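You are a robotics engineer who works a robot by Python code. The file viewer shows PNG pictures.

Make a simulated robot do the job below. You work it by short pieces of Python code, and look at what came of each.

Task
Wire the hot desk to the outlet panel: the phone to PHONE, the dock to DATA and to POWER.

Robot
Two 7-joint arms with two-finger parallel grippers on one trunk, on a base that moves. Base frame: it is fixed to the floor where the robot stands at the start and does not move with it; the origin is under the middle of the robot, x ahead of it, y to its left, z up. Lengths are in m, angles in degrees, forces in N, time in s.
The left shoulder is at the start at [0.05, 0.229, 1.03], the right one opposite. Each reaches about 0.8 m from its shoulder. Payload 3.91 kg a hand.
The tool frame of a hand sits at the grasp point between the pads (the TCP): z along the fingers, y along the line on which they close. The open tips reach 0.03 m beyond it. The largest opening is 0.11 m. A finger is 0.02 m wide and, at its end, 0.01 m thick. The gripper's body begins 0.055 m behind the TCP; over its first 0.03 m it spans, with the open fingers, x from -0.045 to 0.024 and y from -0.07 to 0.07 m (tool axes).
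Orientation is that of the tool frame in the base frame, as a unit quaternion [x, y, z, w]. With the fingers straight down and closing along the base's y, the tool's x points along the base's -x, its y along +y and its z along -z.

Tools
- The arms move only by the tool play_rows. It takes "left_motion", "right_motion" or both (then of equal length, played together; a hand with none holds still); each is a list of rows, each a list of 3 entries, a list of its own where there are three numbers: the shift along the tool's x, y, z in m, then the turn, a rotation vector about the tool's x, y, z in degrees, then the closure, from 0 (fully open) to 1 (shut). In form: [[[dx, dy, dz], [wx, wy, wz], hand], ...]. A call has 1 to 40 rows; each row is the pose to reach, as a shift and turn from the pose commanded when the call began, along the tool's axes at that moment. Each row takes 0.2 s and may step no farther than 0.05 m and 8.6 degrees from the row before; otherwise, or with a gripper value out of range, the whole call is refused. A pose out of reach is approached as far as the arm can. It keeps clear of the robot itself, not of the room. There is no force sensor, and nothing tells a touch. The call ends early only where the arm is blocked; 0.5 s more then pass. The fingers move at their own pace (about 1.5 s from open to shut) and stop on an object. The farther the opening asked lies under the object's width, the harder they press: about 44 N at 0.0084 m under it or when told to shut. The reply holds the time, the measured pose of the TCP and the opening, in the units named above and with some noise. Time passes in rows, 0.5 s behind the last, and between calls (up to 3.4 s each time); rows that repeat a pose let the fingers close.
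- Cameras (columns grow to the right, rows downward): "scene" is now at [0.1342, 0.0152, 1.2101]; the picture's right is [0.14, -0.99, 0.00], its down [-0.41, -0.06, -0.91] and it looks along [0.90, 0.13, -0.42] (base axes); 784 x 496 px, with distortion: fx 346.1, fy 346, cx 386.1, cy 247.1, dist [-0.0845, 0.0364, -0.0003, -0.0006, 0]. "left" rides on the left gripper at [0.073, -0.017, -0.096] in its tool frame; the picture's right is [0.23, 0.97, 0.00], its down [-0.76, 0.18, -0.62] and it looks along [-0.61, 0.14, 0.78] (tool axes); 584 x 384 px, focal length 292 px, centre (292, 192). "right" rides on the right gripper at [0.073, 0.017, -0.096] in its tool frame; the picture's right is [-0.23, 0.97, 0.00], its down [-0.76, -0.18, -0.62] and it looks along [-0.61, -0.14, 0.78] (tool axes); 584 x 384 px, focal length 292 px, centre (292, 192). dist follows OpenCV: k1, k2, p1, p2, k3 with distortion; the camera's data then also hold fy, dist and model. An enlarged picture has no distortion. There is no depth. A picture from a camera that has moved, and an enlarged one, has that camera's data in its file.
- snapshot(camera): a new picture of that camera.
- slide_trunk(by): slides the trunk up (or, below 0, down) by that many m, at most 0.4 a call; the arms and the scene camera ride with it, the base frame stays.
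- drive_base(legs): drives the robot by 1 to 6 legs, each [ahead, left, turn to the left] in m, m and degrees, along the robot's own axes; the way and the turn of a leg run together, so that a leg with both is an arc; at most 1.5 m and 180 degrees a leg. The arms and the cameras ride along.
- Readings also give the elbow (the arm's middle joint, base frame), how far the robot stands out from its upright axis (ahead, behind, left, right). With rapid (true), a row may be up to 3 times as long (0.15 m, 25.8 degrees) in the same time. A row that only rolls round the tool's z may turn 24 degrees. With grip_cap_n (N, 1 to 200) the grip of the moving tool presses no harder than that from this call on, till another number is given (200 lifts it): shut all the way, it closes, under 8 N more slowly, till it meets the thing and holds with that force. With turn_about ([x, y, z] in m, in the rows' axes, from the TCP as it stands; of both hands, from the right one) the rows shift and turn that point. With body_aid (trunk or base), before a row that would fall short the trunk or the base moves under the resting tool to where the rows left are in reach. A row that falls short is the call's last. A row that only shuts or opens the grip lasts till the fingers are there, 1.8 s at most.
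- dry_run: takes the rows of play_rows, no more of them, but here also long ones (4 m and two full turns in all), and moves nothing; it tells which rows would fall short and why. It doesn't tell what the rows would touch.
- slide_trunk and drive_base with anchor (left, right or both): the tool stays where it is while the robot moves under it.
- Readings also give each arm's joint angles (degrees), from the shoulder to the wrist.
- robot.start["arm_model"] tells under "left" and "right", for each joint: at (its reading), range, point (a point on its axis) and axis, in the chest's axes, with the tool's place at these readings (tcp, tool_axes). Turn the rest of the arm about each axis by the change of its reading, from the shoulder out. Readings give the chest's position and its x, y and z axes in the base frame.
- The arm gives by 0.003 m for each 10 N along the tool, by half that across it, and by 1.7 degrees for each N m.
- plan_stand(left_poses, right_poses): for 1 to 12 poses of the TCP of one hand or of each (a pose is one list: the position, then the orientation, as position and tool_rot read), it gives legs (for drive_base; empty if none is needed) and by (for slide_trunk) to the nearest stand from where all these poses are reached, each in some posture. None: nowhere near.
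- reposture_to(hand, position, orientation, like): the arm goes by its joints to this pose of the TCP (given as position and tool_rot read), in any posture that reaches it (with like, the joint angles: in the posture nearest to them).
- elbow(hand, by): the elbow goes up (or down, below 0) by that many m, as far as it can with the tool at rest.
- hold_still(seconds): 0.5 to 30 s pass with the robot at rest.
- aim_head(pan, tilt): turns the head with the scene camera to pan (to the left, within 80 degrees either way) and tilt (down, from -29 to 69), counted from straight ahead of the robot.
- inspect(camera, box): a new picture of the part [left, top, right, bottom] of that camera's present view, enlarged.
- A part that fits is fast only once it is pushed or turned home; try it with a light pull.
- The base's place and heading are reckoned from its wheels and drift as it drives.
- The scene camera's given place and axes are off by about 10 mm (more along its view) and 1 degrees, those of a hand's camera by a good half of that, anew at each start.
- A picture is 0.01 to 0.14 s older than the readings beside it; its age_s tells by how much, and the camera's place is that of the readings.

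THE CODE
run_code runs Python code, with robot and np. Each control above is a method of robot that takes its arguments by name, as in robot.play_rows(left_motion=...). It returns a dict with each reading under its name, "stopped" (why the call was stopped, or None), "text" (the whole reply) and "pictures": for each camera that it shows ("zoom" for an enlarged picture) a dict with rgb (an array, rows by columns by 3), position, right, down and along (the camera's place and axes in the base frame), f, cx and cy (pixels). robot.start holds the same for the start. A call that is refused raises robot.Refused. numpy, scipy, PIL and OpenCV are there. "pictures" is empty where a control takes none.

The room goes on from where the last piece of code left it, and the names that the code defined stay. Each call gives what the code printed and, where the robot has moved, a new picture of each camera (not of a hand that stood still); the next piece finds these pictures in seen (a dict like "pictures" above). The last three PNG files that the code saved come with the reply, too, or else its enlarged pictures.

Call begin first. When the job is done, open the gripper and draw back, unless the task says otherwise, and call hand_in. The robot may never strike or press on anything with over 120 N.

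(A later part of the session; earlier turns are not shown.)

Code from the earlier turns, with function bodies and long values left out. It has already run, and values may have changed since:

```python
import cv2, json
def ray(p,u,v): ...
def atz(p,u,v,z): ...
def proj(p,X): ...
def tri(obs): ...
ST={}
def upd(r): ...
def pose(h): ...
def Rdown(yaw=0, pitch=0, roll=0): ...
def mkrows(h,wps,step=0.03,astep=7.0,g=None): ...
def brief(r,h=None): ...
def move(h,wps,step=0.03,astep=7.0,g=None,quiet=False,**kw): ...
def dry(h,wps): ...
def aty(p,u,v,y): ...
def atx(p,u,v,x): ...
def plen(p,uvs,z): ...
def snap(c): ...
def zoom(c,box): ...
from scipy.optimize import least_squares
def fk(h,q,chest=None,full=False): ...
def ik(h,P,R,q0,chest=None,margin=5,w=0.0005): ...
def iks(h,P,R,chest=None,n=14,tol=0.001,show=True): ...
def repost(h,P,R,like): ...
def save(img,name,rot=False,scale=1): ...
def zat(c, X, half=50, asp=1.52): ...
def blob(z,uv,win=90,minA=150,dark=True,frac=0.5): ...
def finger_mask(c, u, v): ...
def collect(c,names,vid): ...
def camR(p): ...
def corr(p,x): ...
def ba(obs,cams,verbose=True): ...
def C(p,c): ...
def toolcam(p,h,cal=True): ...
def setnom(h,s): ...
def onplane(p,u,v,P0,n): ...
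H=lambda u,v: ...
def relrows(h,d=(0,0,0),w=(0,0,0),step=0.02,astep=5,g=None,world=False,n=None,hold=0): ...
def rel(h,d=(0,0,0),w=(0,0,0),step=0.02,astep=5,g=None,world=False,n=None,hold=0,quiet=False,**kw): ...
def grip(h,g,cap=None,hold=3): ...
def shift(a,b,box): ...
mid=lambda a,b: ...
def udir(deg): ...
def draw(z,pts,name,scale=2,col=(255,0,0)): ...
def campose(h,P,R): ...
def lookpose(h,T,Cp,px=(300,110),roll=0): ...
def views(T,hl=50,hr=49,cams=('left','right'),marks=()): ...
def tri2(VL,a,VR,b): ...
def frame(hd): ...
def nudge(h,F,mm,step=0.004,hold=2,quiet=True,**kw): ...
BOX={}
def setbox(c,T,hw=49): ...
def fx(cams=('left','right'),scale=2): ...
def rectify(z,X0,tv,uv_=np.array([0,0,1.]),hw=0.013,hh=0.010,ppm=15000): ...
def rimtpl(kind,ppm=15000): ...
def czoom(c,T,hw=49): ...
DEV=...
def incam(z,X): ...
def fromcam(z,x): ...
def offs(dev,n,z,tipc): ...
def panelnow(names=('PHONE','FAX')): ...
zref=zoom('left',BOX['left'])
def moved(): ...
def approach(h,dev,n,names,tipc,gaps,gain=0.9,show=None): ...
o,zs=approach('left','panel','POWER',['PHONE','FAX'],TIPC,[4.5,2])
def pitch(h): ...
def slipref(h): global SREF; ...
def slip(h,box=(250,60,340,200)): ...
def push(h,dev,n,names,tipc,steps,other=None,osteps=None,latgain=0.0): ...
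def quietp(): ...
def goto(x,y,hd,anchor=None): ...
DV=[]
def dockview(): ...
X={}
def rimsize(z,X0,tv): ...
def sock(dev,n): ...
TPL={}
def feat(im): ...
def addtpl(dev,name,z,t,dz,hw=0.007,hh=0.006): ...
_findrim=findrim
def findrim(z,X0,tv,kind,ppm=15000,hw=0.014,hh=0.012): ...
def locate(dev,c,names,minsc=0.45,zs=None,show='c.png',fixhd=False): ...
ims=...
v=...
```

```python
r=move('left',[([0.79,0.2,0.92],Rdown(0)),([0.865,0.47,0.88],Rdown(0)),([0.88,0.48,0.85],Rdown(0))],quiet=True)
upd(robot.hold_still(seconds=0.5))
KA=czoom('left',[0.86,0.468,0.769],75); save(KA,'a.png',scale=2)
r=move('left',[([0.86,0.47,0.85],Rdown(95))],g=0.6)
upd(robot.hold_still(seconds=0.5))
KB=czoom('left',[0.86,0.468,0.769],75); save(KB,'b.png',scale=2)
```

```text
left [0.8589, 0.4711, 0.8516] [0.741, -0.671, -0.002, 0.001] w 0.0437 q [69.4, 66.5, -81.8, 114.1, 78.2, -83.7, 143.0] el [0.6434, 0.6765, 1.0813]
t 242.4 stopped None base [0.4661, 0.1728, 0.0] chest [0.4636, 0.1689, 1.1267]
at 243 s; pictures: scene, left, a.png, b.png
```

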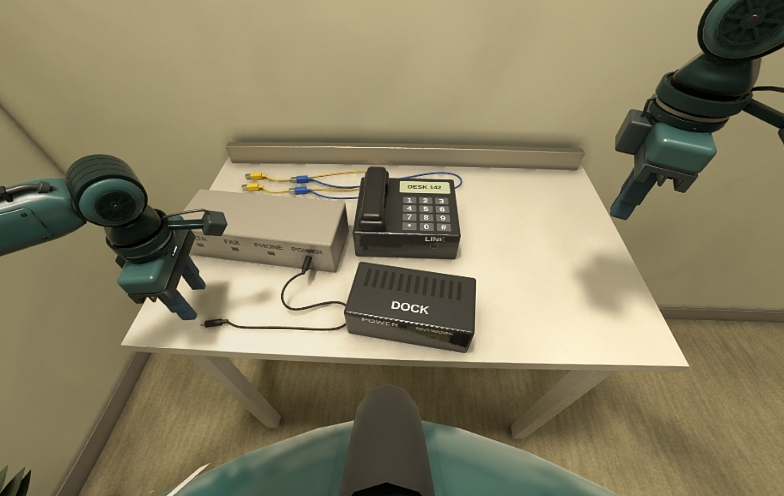

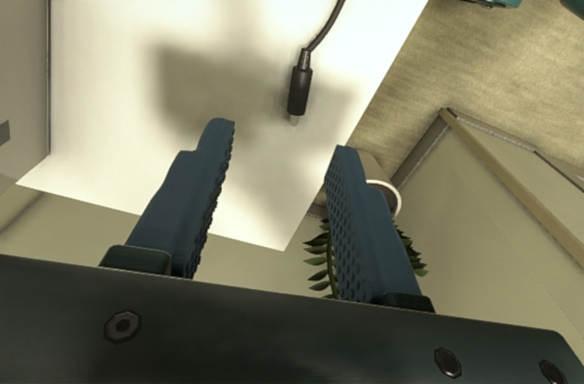

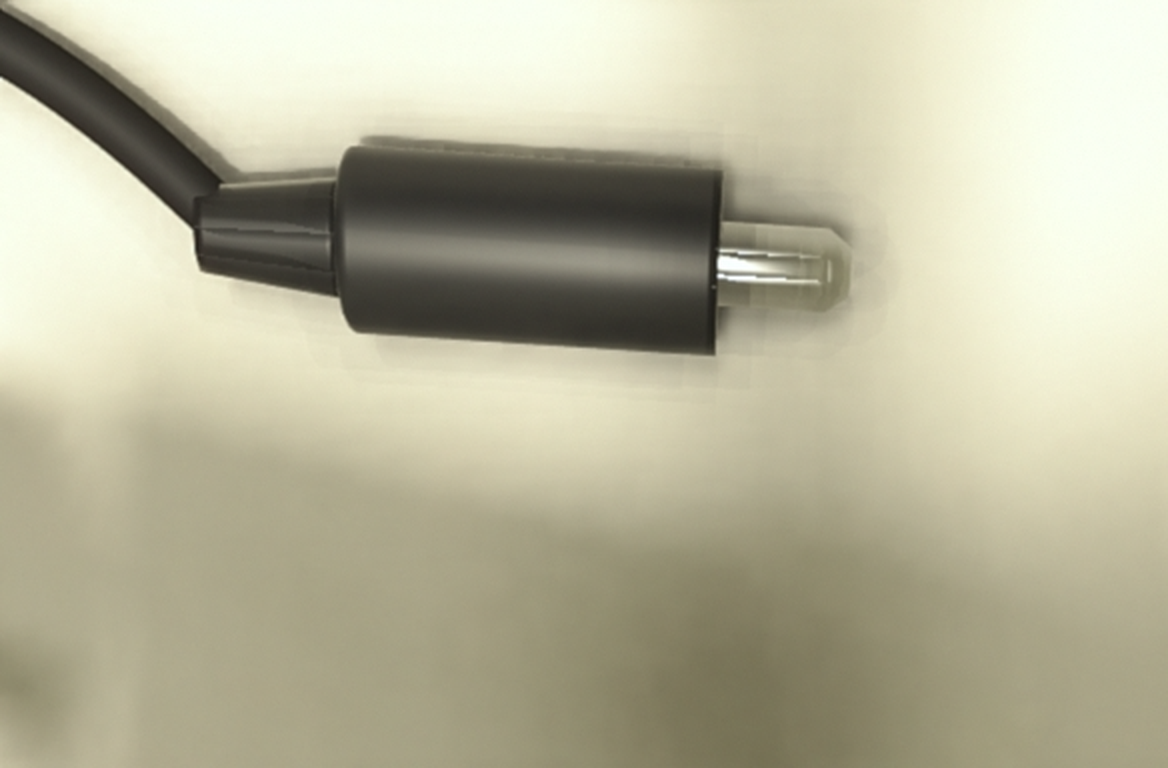

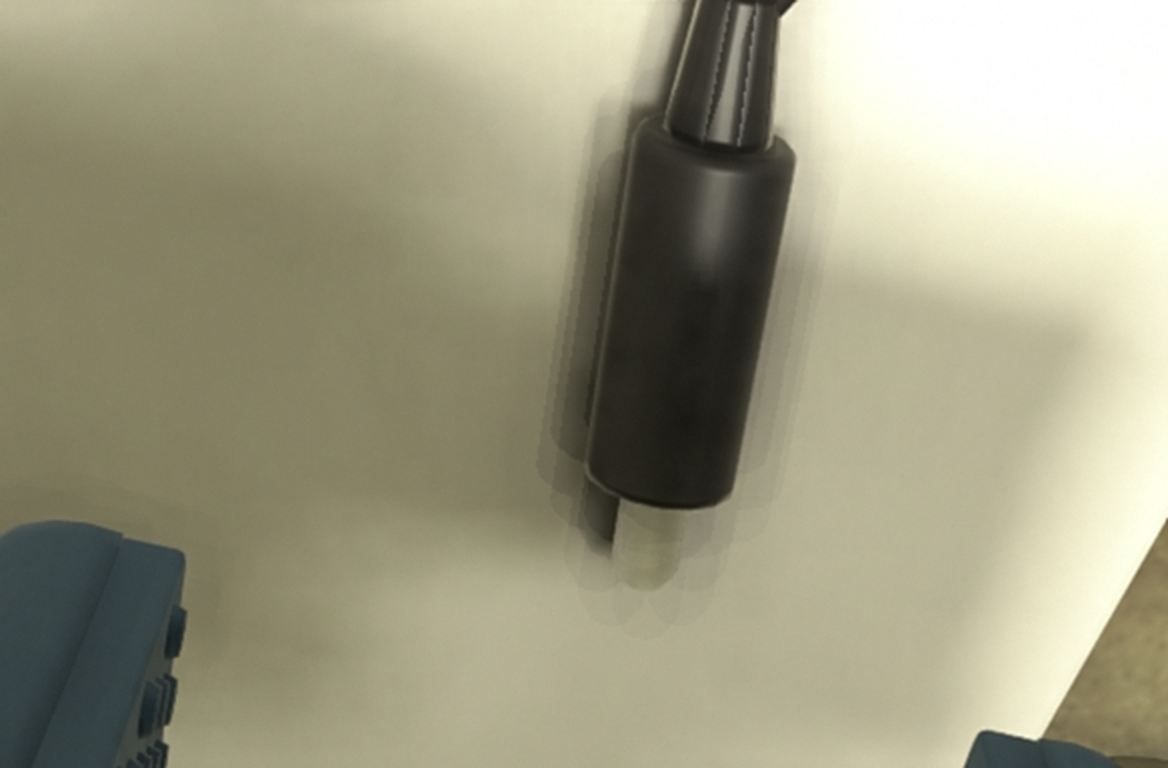

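```python
k2f,e1=tri([(KA,*mid((722,171),(715,355))),(KB,*mid((587,468),(733,490)))]); k2r,e2=tri([(KA,*mid((345,146),(345,331))),(KB,*mid((637,124),(796,150)))])
d=k2f-k2r; yaw=np.degrees(np.arctan2(d[1],d[0])); print(k2f,k2r,e1,e2,yaw,np.linalg.norm(d))
tgt=k2f-0.0165*udir(yaw); tgt[2]=k2f[2]+0.0255
r=move('left',[(tgt+[0,0,0.02],Rdown(yaw))],g=0.72,step=0.015,quiet=True); r=rel('left',hold=2)
P,R=pose('left'); print(P-tgt)
r=move('left',[(tgt,Rdown(yaw))],step=0.005,quiet=True); r=rel('left',hold=1)
KC=czoom('left',tgt+[0,0,-0.025],90); draw(KC,[k2f,k2r],'a.png')
```

```text
[0.8511 0.4753 0.7636] [0.856  0.4494 0.7632] [0.00013358589435968942, 0.00013358589435964247] [0.00013030897088441866, 0.00013030897088458157] 100.63963336431519 0.026428315009147947
left [0.8565, 0.4594, 0.8101] [0.768, -0.641, -0.001, 0.0] w 0.0303 q [67.8, 64.0, -87.0, 112.7, 74.4, -78.4, 150.1] el [0.6531, 0.6715, 1.0648]
t 244.6 stopped None base [0.4661, 0.1728, 0.0] chest [0.4631, 0.1699, 1.1234]
[0.0023 0.0003 0.021 ]
left [0.8535, 0.4566, 0.7903] [0.772, -0.636, 0.001, -0.001] w 0.0303 q [65.3, 63.5, -87.9, 112.3, 71.8, -75.9, 151.5] el [0.6532, 0.6689, 1.0576]
t 246.5 stopped None base [0.4661, 0.1728, 0.0] chest [0.463, 0.1698, 1.1234]
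at 247 s; pictures: scene, left, a.png
```

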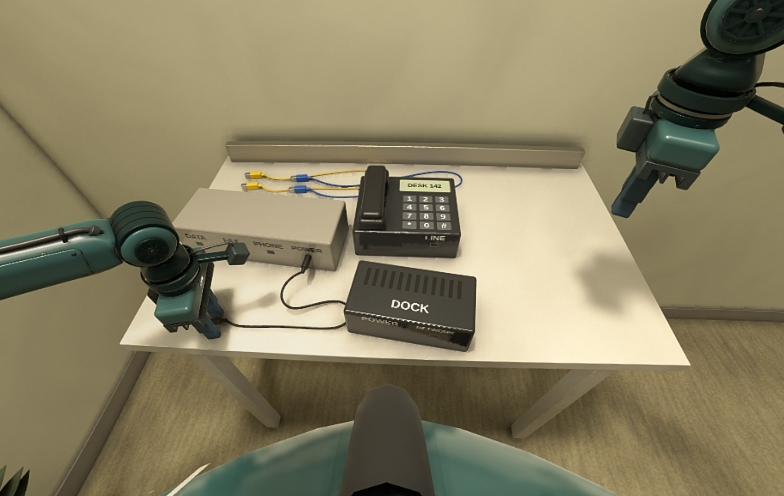

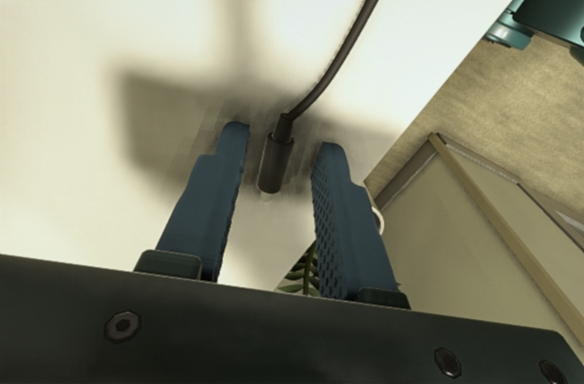

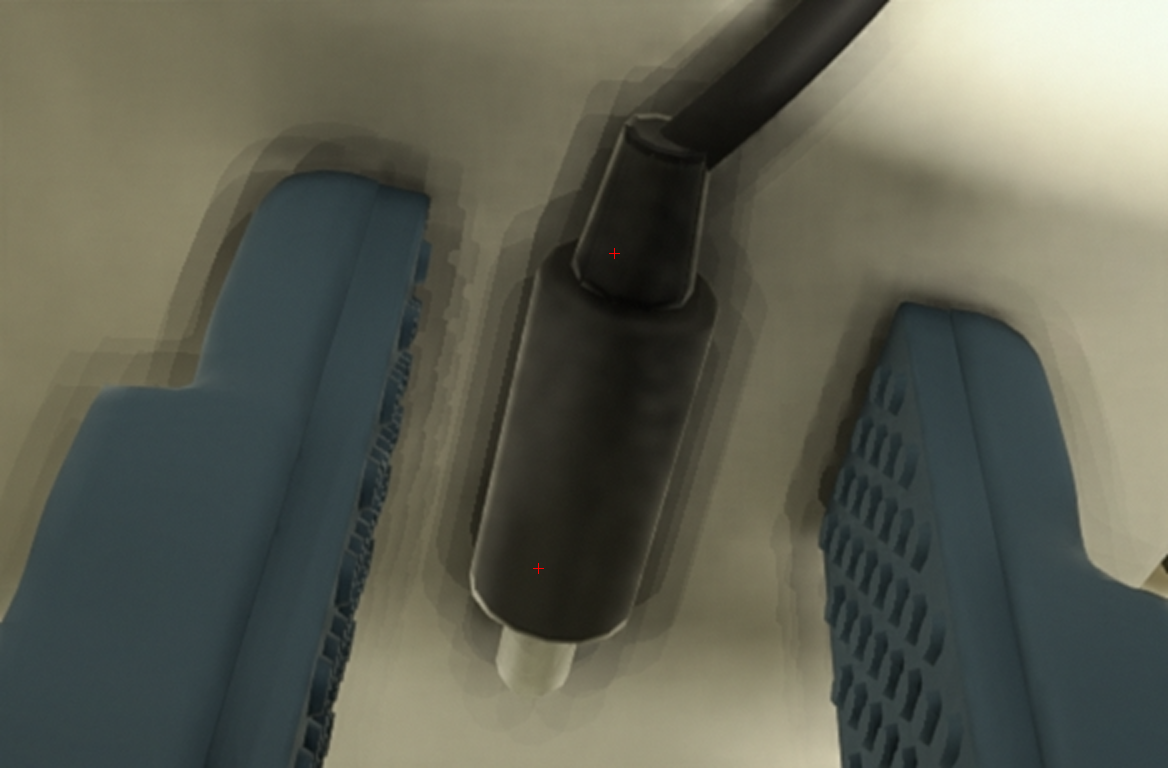

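```python
r=rel('left',[-0.001,0,-0.003],hold=2)
r=grip('left',1.0,cap=200,hold=5)
r=rel('left',[0,0,-0.05],step=0.008)
z=zoom('left',[235,105,333,205]); save(z,'a.png',scale=2)
```

```text
left [0.8518, 0.4583, 0.7924] [0.771, -0.637, 0.001, -0.002] w 0.0303 q [65.4, 63.8, -87.8, 112.6, 71.8, -76.0, 151.4] el [0.6538, 0.669, 1.0598]
t 247.2 stopped None base [0.4661, 0.1728, 0.0] chest [0.4631, 0.1699, 1.1234]
left [0.8519, 0.4584, 0.7925] [0.771, -0.637, 0.001, -0.002] w 0.0105 q [65.4, 63.8, -87.8, 112.6, 71.8, -76.0, 151.4] el [0.6538, 0.669, 1.0598]
t 249.0 stopped None base [0.4661, 0.1728, 0.0] chest [0.4631, 0.1699, 1.1234]
left [0.8538, 0.4576, 0.8421] [0.771, -0.637, 0.001, -0.002] w 0.0105 q [69.8, 65.5, -83.8, 115.9, 76.9, -82.6, 151.3] el [0.6491, 0.6738, 1.0742]
t 251.4 stopped None base [0.4661, 0.1728, 0.0] chest [0.4631, 0.1699, 1.1234]
at 251 s; pictures: scene, left, a.png
```

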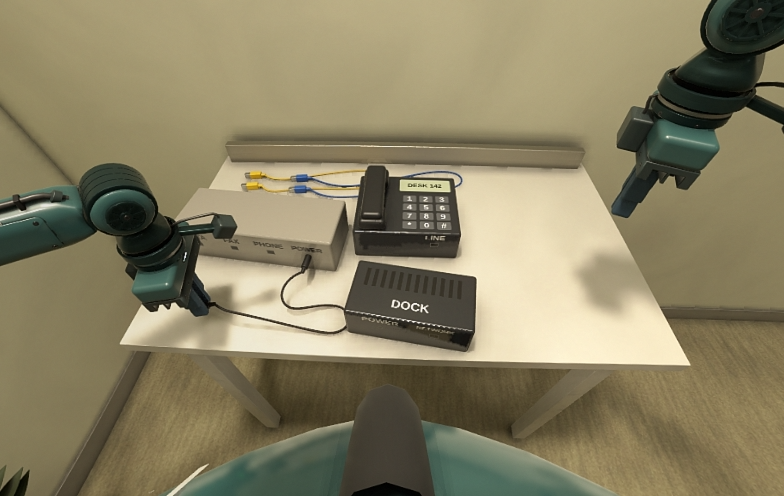

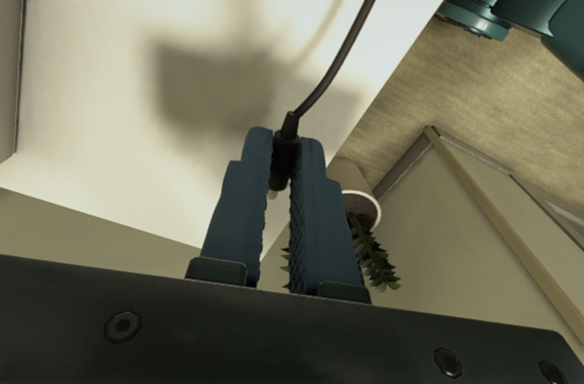

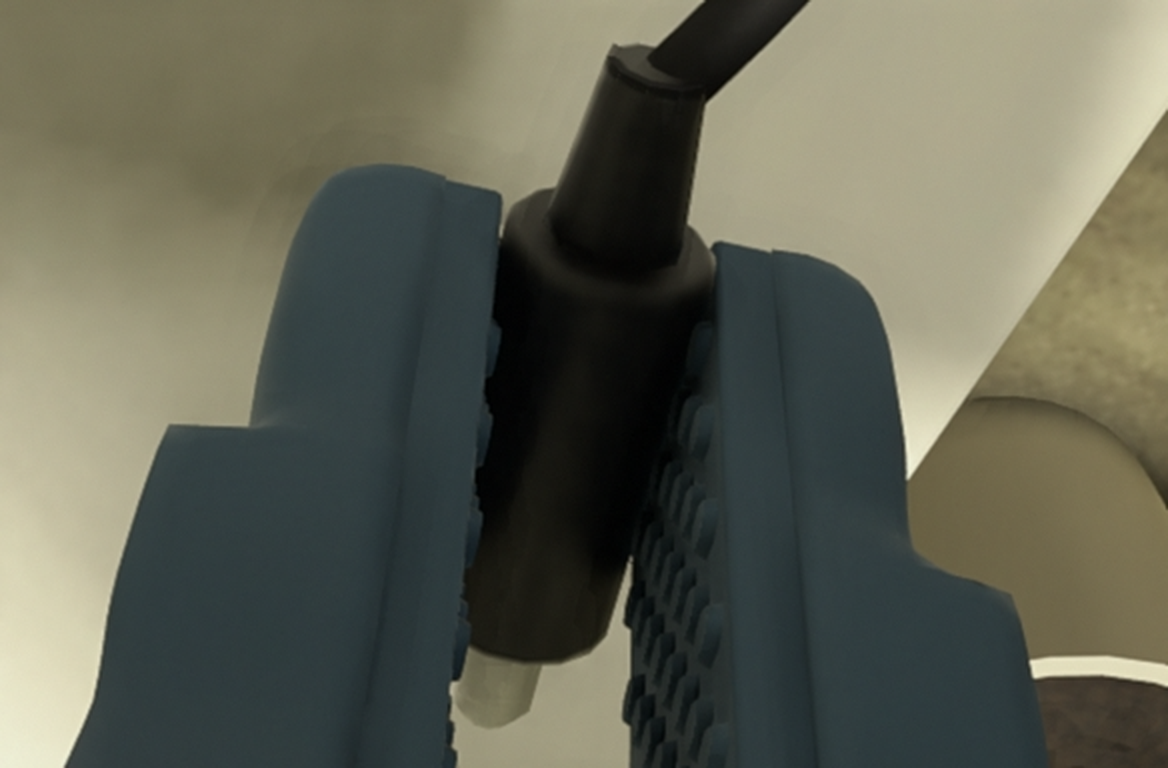

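```python
FD=frame(DEV['dock']['hd']); Rins=Rdown(DEV['dock']['hd'])
Sd=sock('dock','DPOW'); Ppre=Sd-FD[0]*0.02-Rins.apply([-0.027,0,0.026])
r=move('left',[([0.81,0.37,0.87],Rdown(50)),([0.775,0.26,0.86],Rdown(5)),(Ppre+[-0.005,0,0.005],Rins),(Ppre,Rins)],step=0.015,astep=5)
P,R=lookpose('right',Sd-FD[0]*0.02,Sd-udir(68)*0.30+[0,0,0.08])
q,e=ik('right',P,R,ST['right_joint angles']); print(q.round(),e)
dry('right',[(P+[0.05,0,0.05],Rdown(70,25)),(P,R)])
```

```text
left [0.7813, 0.1954, 0.8258] [0.091, 0.996, -0.001, -0.001] w 0.0105 q [72.3, 21.5, -94.8, 116.6, 70.4, -87.2, 85.4] el [0.7928, 0.4964, 1.0364]
t 257.4 stopped None base [0.4661, 0.1728, 0.0] chest [0.4638, 0.1703, 1.1267]
look [0.762  0.0208 0.8794] [76.0386 52.3144]
[ 39.  82. -70. 138.  93. -28. -38.] 7.687473330083839e-06
every row is in reach
at 257 s; pictures: scene, left
```

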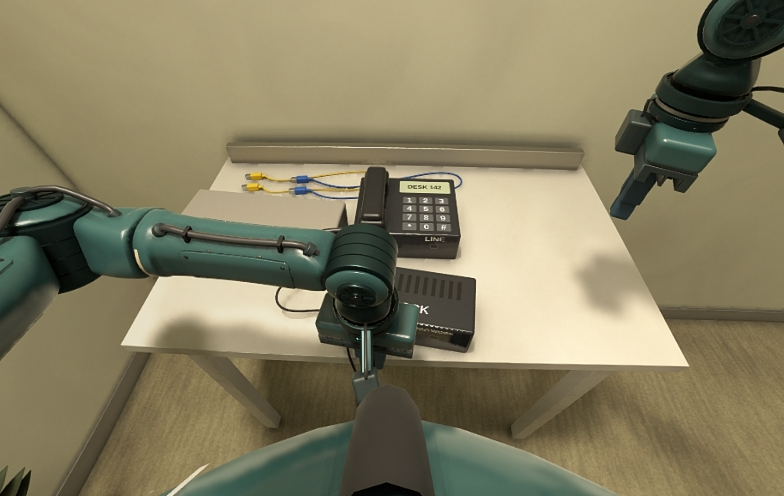

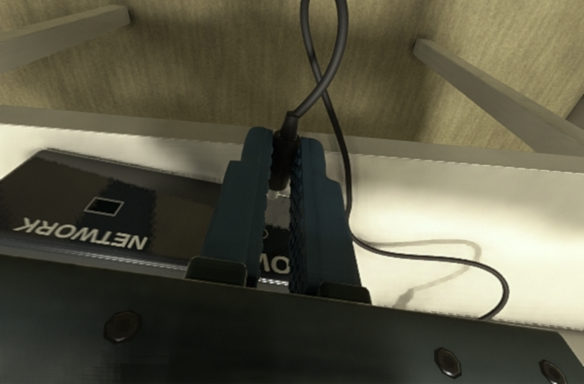

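```python
P,R=lookpose('right',Sd-FD[0]*0.02,Sd-udir(73)*0.30+[0,0,0.09])
r=move('right',[(P+[0.05,0,0.05],Rdown(70,25)),(P,R)],g=0.2,grip_cap_n=200)
r=nudge('left',FD,[8,-1.5,0]); upd(robot.hold_still(seconds=0.5))
zs=locate('dock','left',['NET','dN','dK','DPOW'])
VL,VR=views(sock('dock','DPOW')-FD[0]*0.008,55,49,marks=[sock('dock','DPOW')])
```

```text
look [0.7765 0.0156 0.8858] [81.0926 50.6138]
right [0.7759, 0.0133, 0.8863] [-0.588, 0.686, 0.279, 0.325] w 0.0882 q [80.2, 80.1, -108.1, 133.7, 108.4, -29.2, -51.3] el [0.5865, -0.3596, 1.1114]
t 260.0 stopped None base [0.4661, 0.1728, 0.0] chest [0.4637, 0.1711, 1.126]
dock [0.8161 0.1072 0.8003] -10.42 [('NET', 0.8), ('dN', 0.98), ('dK', 0.98)] res [ 2.1 -0.1 -1.3  0.  -0.6  0. ]
at 262 s; pictures: scene, right, left, c.png, a.png, b.png
```

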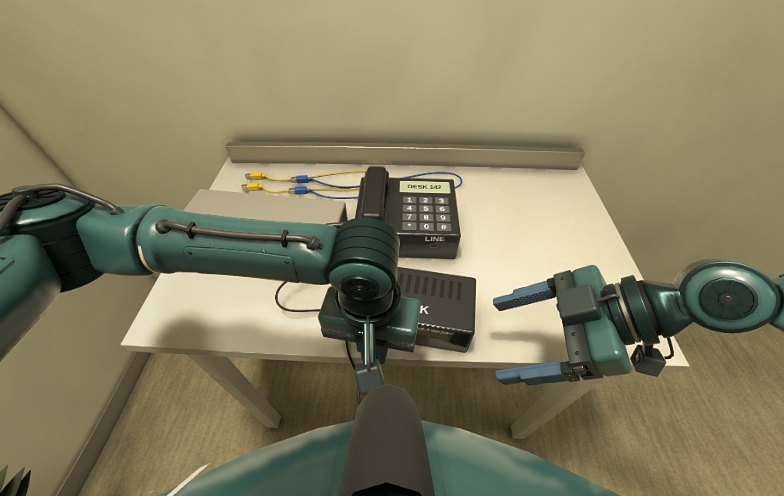

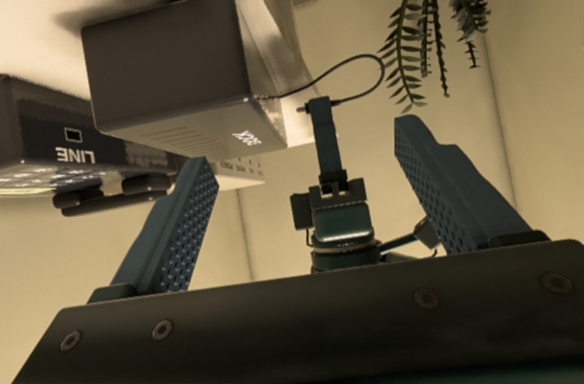

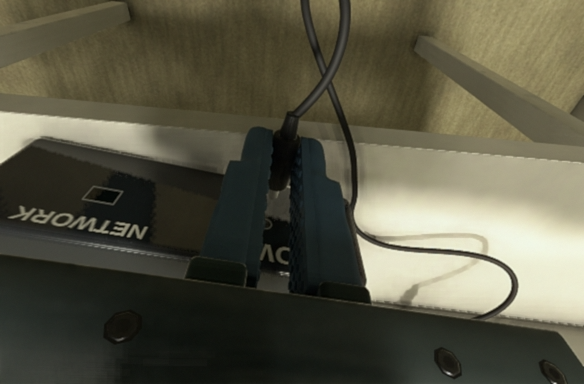

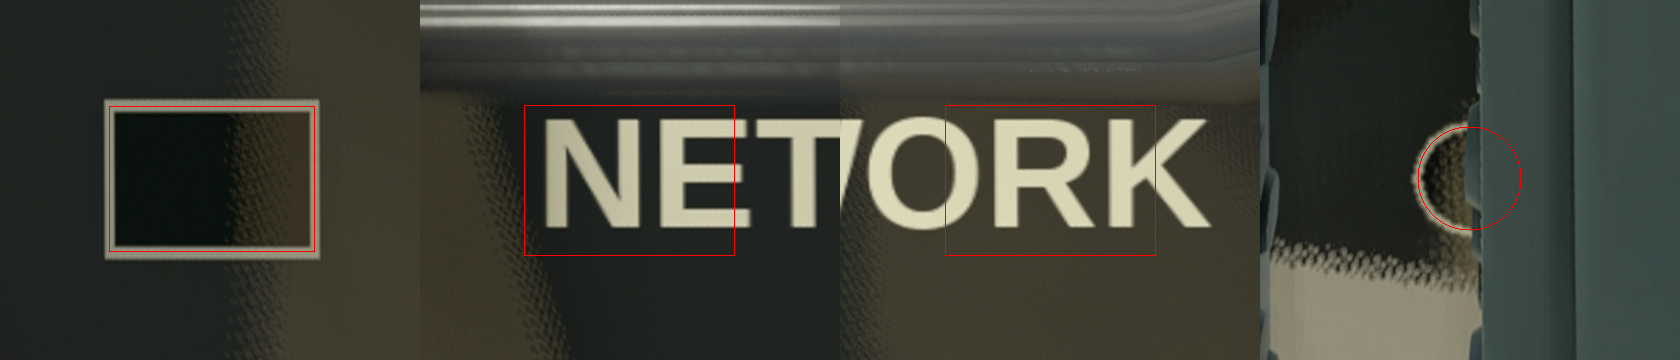

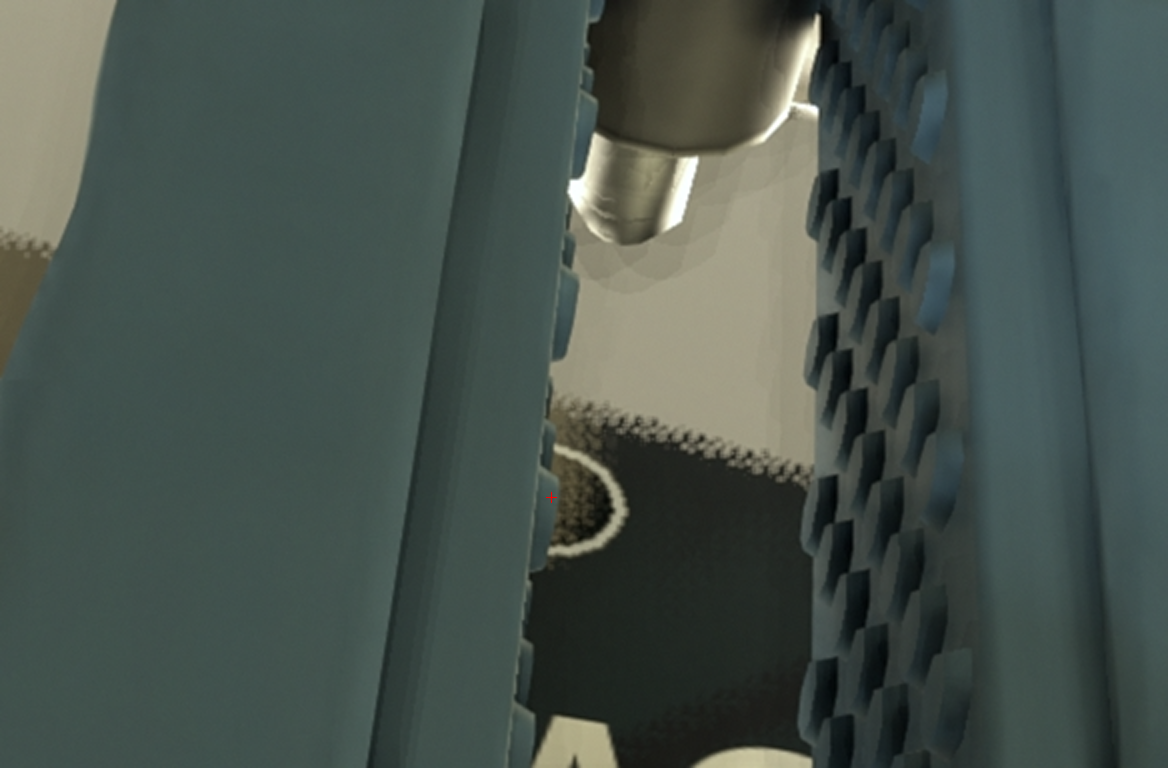

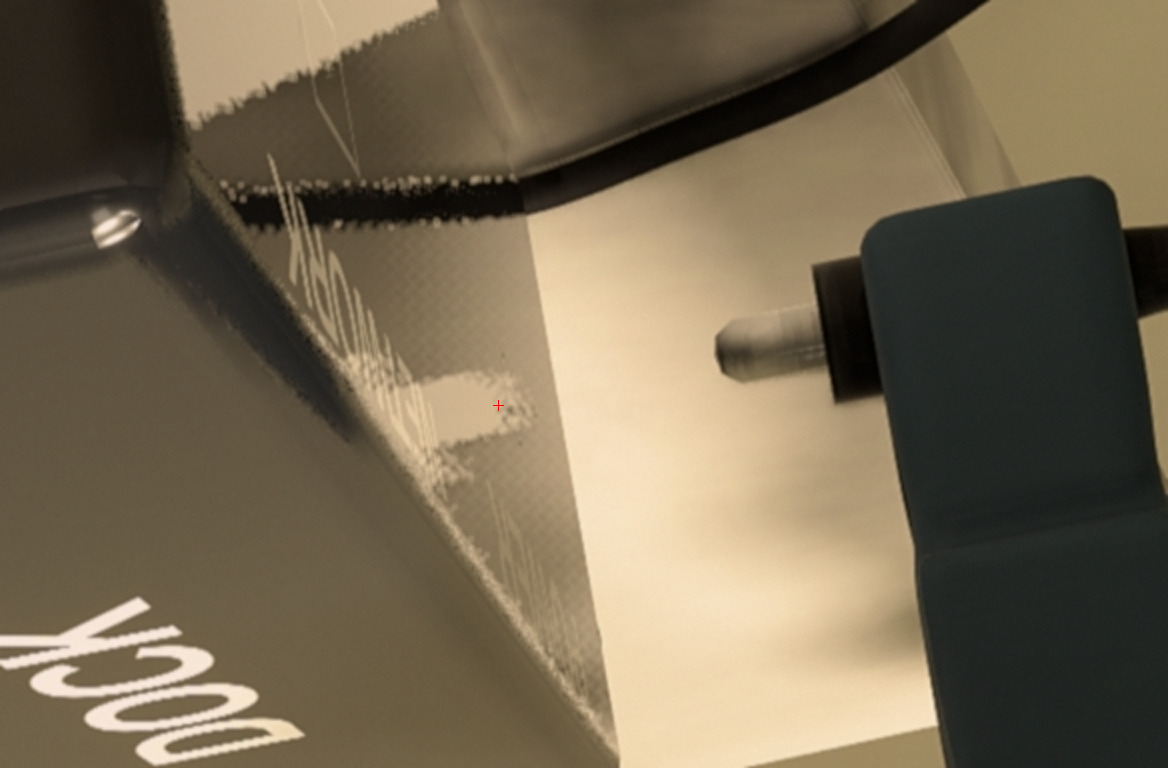

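```python
S,e=tri2(VL,(553,501),VR,(512,399)); T,e2=tri2(VL,(631,217),VR,(716,352))
FD=frame(DEV['dock']['hd'])
print(S,e,T,e2,'S-T',FD@(S-T)*1000,'PnP-S',FD@(sock('dock','DPOW')-S)*1000)
B=onplane(VR,*H(823,335),T,FD[1]); T2=onplane(VR,*H(716,352),T,FD[1]); print(FD@(T2-B)*1000)
TIPC=incam(VL,sock('dock','DPOW')-(S-T)); print(TIPC,incam(VL,T))
for uv in[(862,235),(1110,185)]: print(FD@(onplane(VR,*H(*uv),T-FD[1]*0.015,FD[1])-T2)*1000)
```

```text
[0.8297 0.1859 0.8005] [0.0006270260530292483, 0.0006270260530292332] [0.8119 0.1895 0.7999] [0.0005326533636144722, 0.000532653363614371] S-T [18.1706 -0.2633  0.6015] PnP-S [ 0.8267 -0.0127 -0.1999]
[ 9.3246  0.     -0.4324]
[-0.0098  0.0025  0.1429] [-0.0096  0.002   0.1423]
[-14.0591 -15.      -2.5217]
[-34.4529 -15.      -2.3728]
at 262 s; pictures: none, as the robot has not moved
```

```python
z=czoom('right',T-FD[0]*0.022,49); draw(z,[T2-FD[0]*s for s in(0,0.0092,0.035,0.0455)],'a.png')
```

```text
at 262 s; pictures: a.png
```

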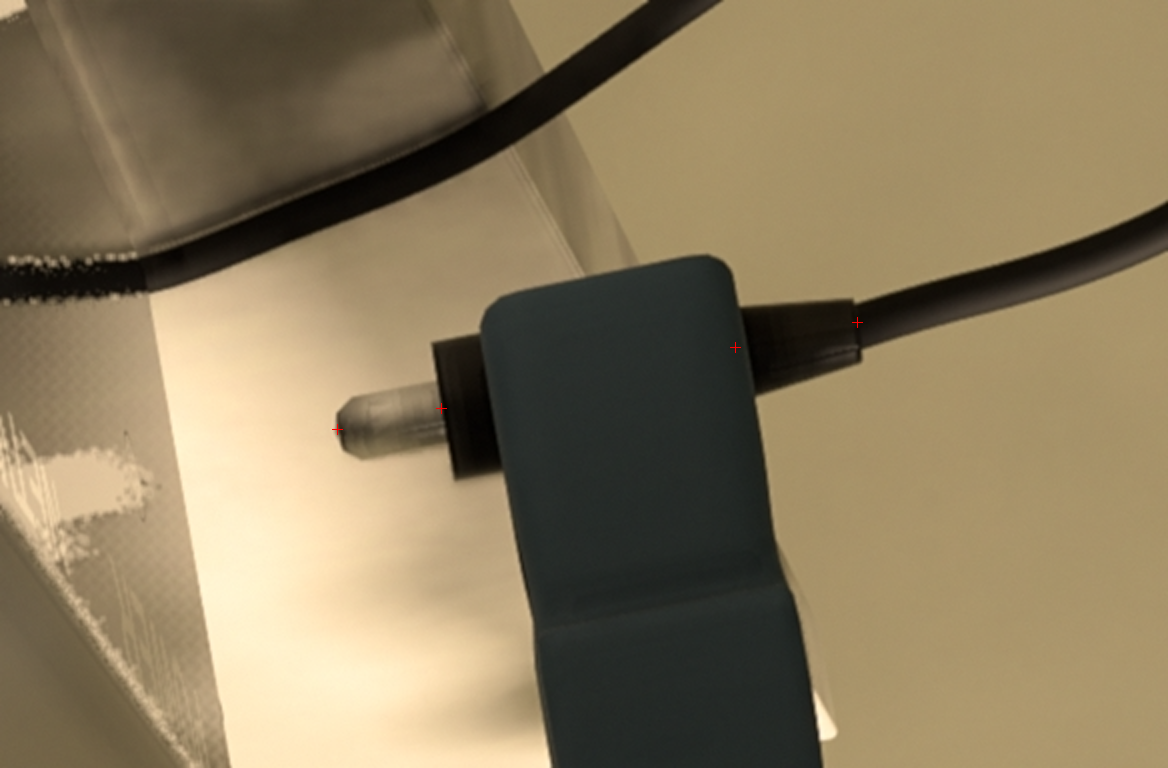

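```python
r=rel('left',w=[0,-1.5,0],hold=1,quiet=True,turn_about=[-0.027,0,0.022])
hd=DEV['dock']['hd']
back=sock('dock','DPOW')+FD[0]*0.10
Rb=Rdown(hd+180,4); Pb=back+FD[0]*0.018; Pb[2]=0.822
w=[([0.86,-0.03,0.97],Rdown(85,20)),([0.97,0.05,0.98],Rdown(130,4)),(Pb+[0.004,0,0.14],Rb),(Pb+[0.002,0,0.06],Rb)]
dry('right',w+[(Pb,Rb)])
r=move('right',w,g=0.55)
RG=C(snap('right'),'right')
draw(RG,[back+FD[1]*t+[0,0,dz] for t in(-0.13,-0.05,0,0.05) for dz in(-0.037,0.029)],'a.png')
```

```text
every row is in reach
right [0.9499, 0.1636, 0.8831] [0.995, -0.094, -0.033, -0.002] w 0.0494 q [91.7, 11.3, -102.3, 77.2, 98.2, -79.8, -104.4] el [0.8231, -0.0999, 1.1288]
t 267.3 stopped None base [0.4661, 0.1728, 0.0] chest [0.4638, 0.1711, 1.1238]
at 267 s; pictures: scene, right, a.png
```

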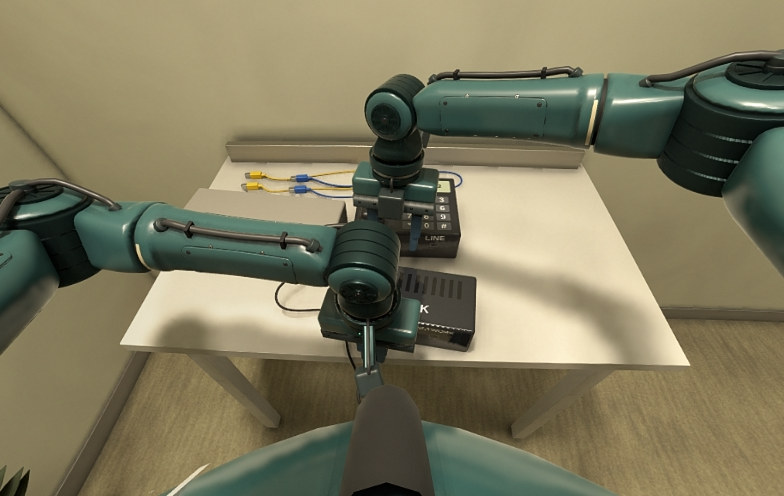

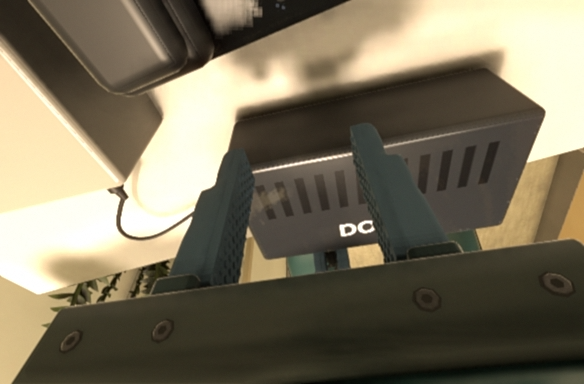

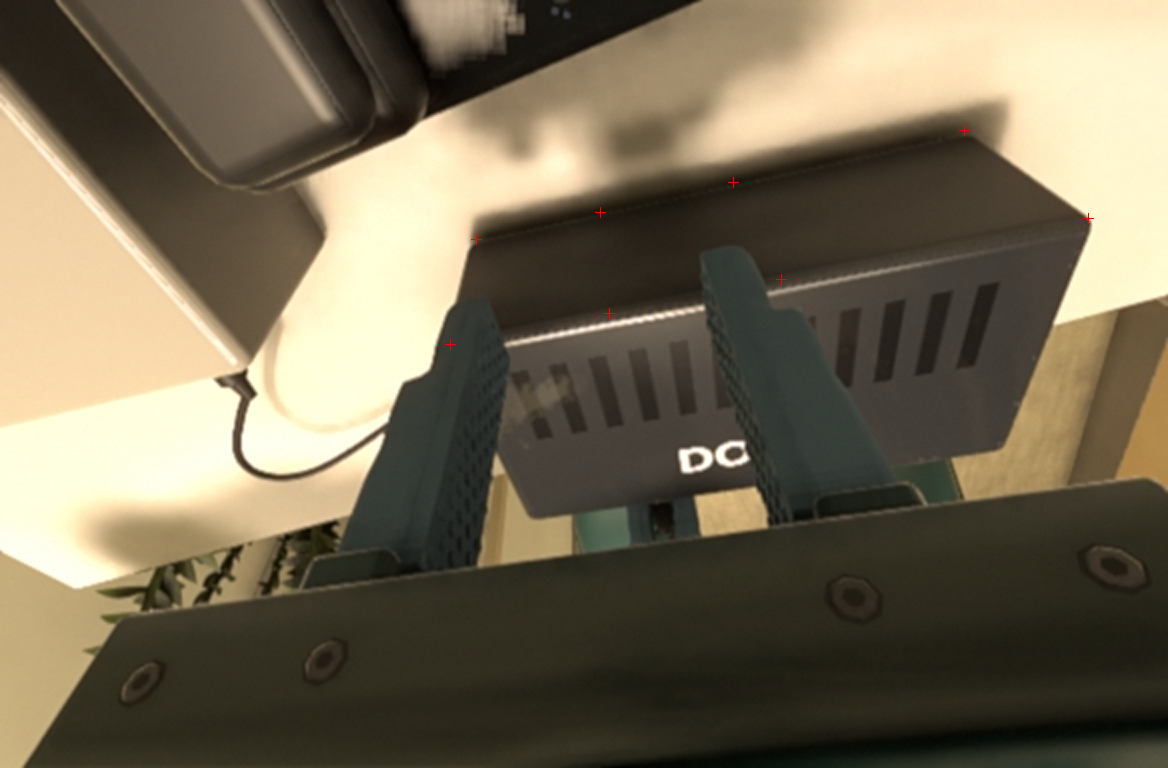

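```python
r=move('right',[(Pb,Rb)],step=0.012)
def creep(h,F,back,ref,n=8,d=-1.2,thr=2.5):
    global zref
    setbox('left' if h=='right' else 'right',ref); c='left' if h=='right' else 'right'
    upd(robot.hold_still(seconds=0.5)); zref=zoom(c,BOX[c])
    for i in range(n):
        r=nudge(h,F,[d,0,0]); m=shift(zref,zoom(c,BOX[c]),[200,120,390,270])[0]; print(i,(F@(pose(h)[0]-back)*1000).round(1),round(pitch(h),2),m)
        if np.abs(m).max()>thr: break
creep('right',FD,back,sock('dock','NET'),thr=3)
DN=['NET','dN','dK']
zs=locate('dock','left',DN); print(offs('dock','DPOW',zs['NET'],TIPC))
```

```text
right [0.9457, 0.1663, 0.8235] [0.995, -0.09, -0.034, -0.002] w 0.0494 q [86.8, 9.5, -105.9, 74.9, 95.2, -74.4, -105.0] el [0.8224, -0.0891, 1.0984]
t 268.9 stopped None base [0.4661, 0.1728, 0.0] chest [0.4639, 0.1702, 1.1204]
0 [17.6  2.7 22.5] 3.9 [0.96 0.47]
1 [15.8  2.7 21.1] 3.9 [0.94 0.06]
2 [14.5  3.4 22.4] 3.9 [0.75 0.14]
3 [11.9  2.8 20.8] 3.9 [0.57 0.06]
4 [11.1  1.7 19.2] 3.9 [-0.89 -1.11]
5 [11.2  1.1 22.3] 3.9 [-3.91 -4.66]
dock [0.8144 0.1079 0.8005] -10.16 [('NET', 0.78), ('dN', 0.98), ('dK', 0.99)] res [ 1.9 -0.3 -1.3  0.2 -0.4  0.1]
[16.4167 -0.8456  0.6983]
at 274 s; pictures: scene, right, c.png
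```

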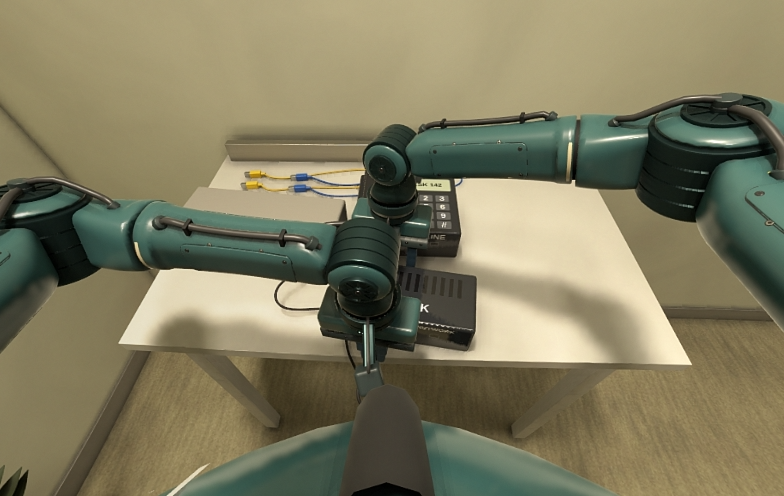

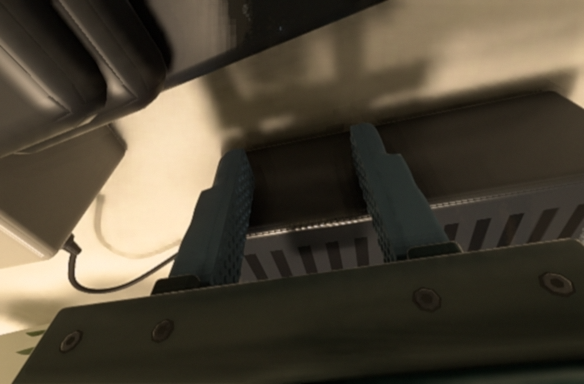

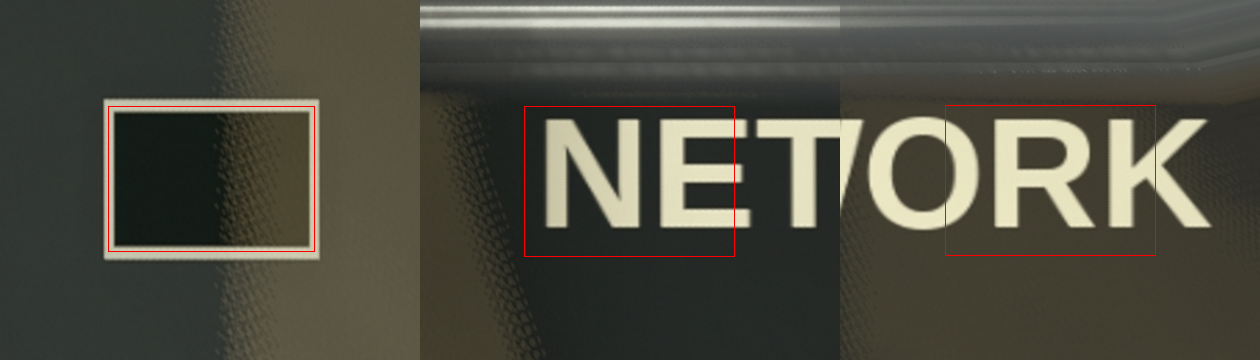

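```python
r=nudge('left',FD,[8,-1.2,0.6],step=0.002)
zs=locate('dock','left',DN+['DPOW'],minsc=0.3); print(offs('dock','DPOW',zs['NET'],TIPC))
locate('dock','left',DN,zs=zs,show=None); print(offs('dock','DPOW',zs['NET'],TIPC))
locate('dock','left',['NET','DPOW'],zs=zs,show=None,minsc=0.3); print(offs('dock','DPOW',zs['NET'],TIPC),offs('dock','DPOW',zs['NET'],incam(VL,T)))
draw(zs['DPOW'],[sock('dock','DPOW'),fromcam(zs['DPOW'],TIPC)],'a.png')
```

```text
dock [0.8143 0.1067 0.8007] -10.1 [('NET', 0.8), ('dN', 0.99), ('dK', 0.98), ('DPOW', 0.5)] res [ 2.2 -0.2 -1.2  0.4 -0.7 -0.1 -0.1 -0.2]
[8.4884 0.1621 0.0973]
dock [0.8143 0.1066 0.8007] -10.03 [('NET', 0.8), ('dN', 0.98), ('dK', 0.98)] res [ 2.2 -0.2 -1.4  0.1 -0.6  0.1]
[8.418  0.1296 0.0666]
dock [0.8141 0.1067 0.801 ] -10.07 [('NET', 0.8), ('DPOW', 0.5)] res [ 0.  0. -0. -0.]
[8.2735 0.1417 0.3421] [9.1053 0.1247 0.1649]
at 275 s; pictures: scene, left, c.png, a.png
```

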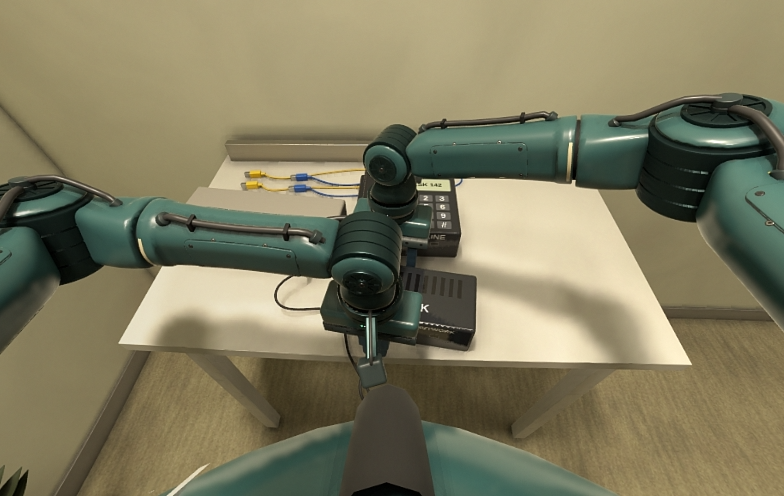

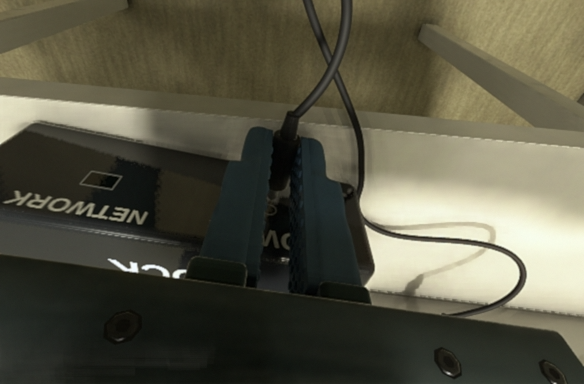

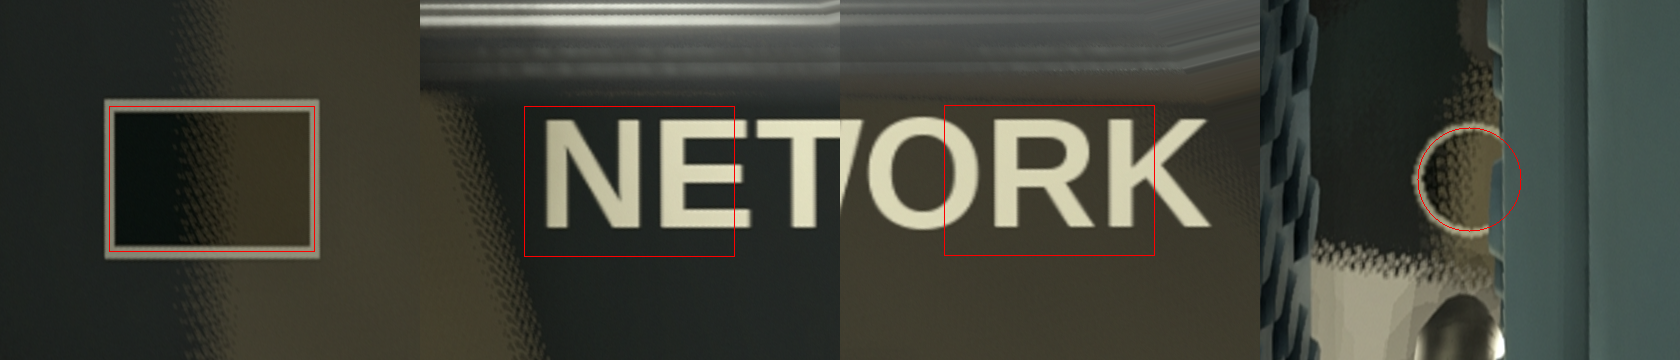

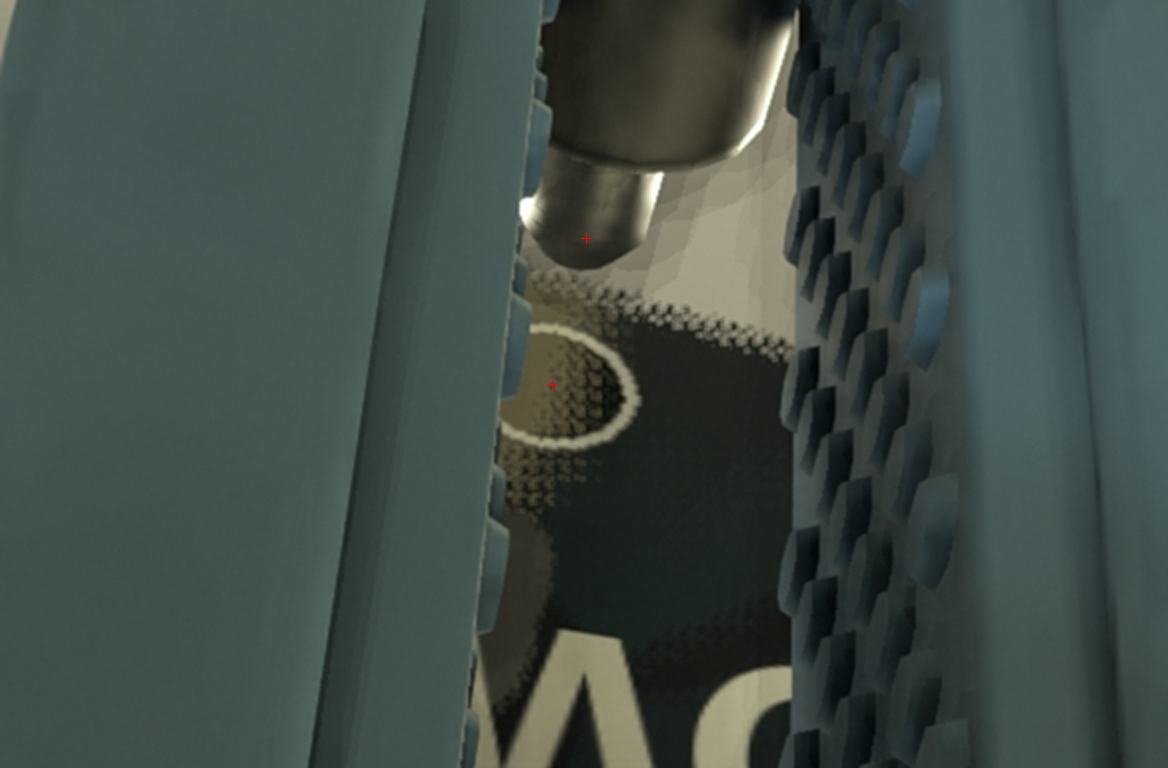

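```python
r=rel('left',w=[0,0,-0.3],hold=0,quiet=True,turn_about=[-0.027,0,0.022])
o,zs=approach('left','dock','DPOW',DN,TIPC,[5,2])
slipref('left')
o=push('left','dock','DPOW',DN,TIPC,[[2,o[1],o[2]],2,2],other='right',osteps=[0,0.5,1])
z=czoom('left',sock('dock','DPOW')); draw(z,[sock('dock','DPOW'),fromcam(z,TIPC)],'a.png')
```

```text
dock [0.8128 0.1071 0.8014] -10.18 [('NET', 0.79), ('dN', 0.99), ('dK', 0.98)] res [ 1.9  0.  -1.2 -0.  -0.5 -0. ]
  off [ 8.6064  0.0409 -0.966 ]
dock [0.8135 0.1071 0.8008] -10.07 [('NET', 0.81), ('dN', 0.99), ('dK', 0.98)] res [ 2.   0.  -1.2 -0.  -0.6 -0. ]
  off [ 4.1574  0.3039 -0.1734]
dock [0.8137 0.1066 0.8018] -10.02 [('NET', 0.8), ('dN', 0.99), ('dK', 0.98)] res [ 2.1  0.  -1.3 -0.  -0.6 -0. ]
  off [ 2.07   -0.0541 -0.0446]
[ 2.     -0.0541 -0.0446] off [ 0.02 -0.19  0.48] hd -10.01 sock [782.9 327.3 800.3] pitch 1.49 slip [-0.05 -0.98] other [896.7 327.7 822.6] 3.90 
[2. 0. 0.] off [-1.44 -0.24  0.36] hd -10.13 sock [782.9 326.8 800.4] pitch 1.14 slip [-0.01 -0.94] other [896.6 327.7 822.7] 3.90 
[2. 0. 0.] off [-2.51 -0.15  0.57] hd -9.96 sock [783.6 327.6 801. ] pitch 1.13 slip [ 0.01 -0.94] other [895.8 327.9 821.3] 3.56
at 280 s; pictures: scene, left, a.png
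```

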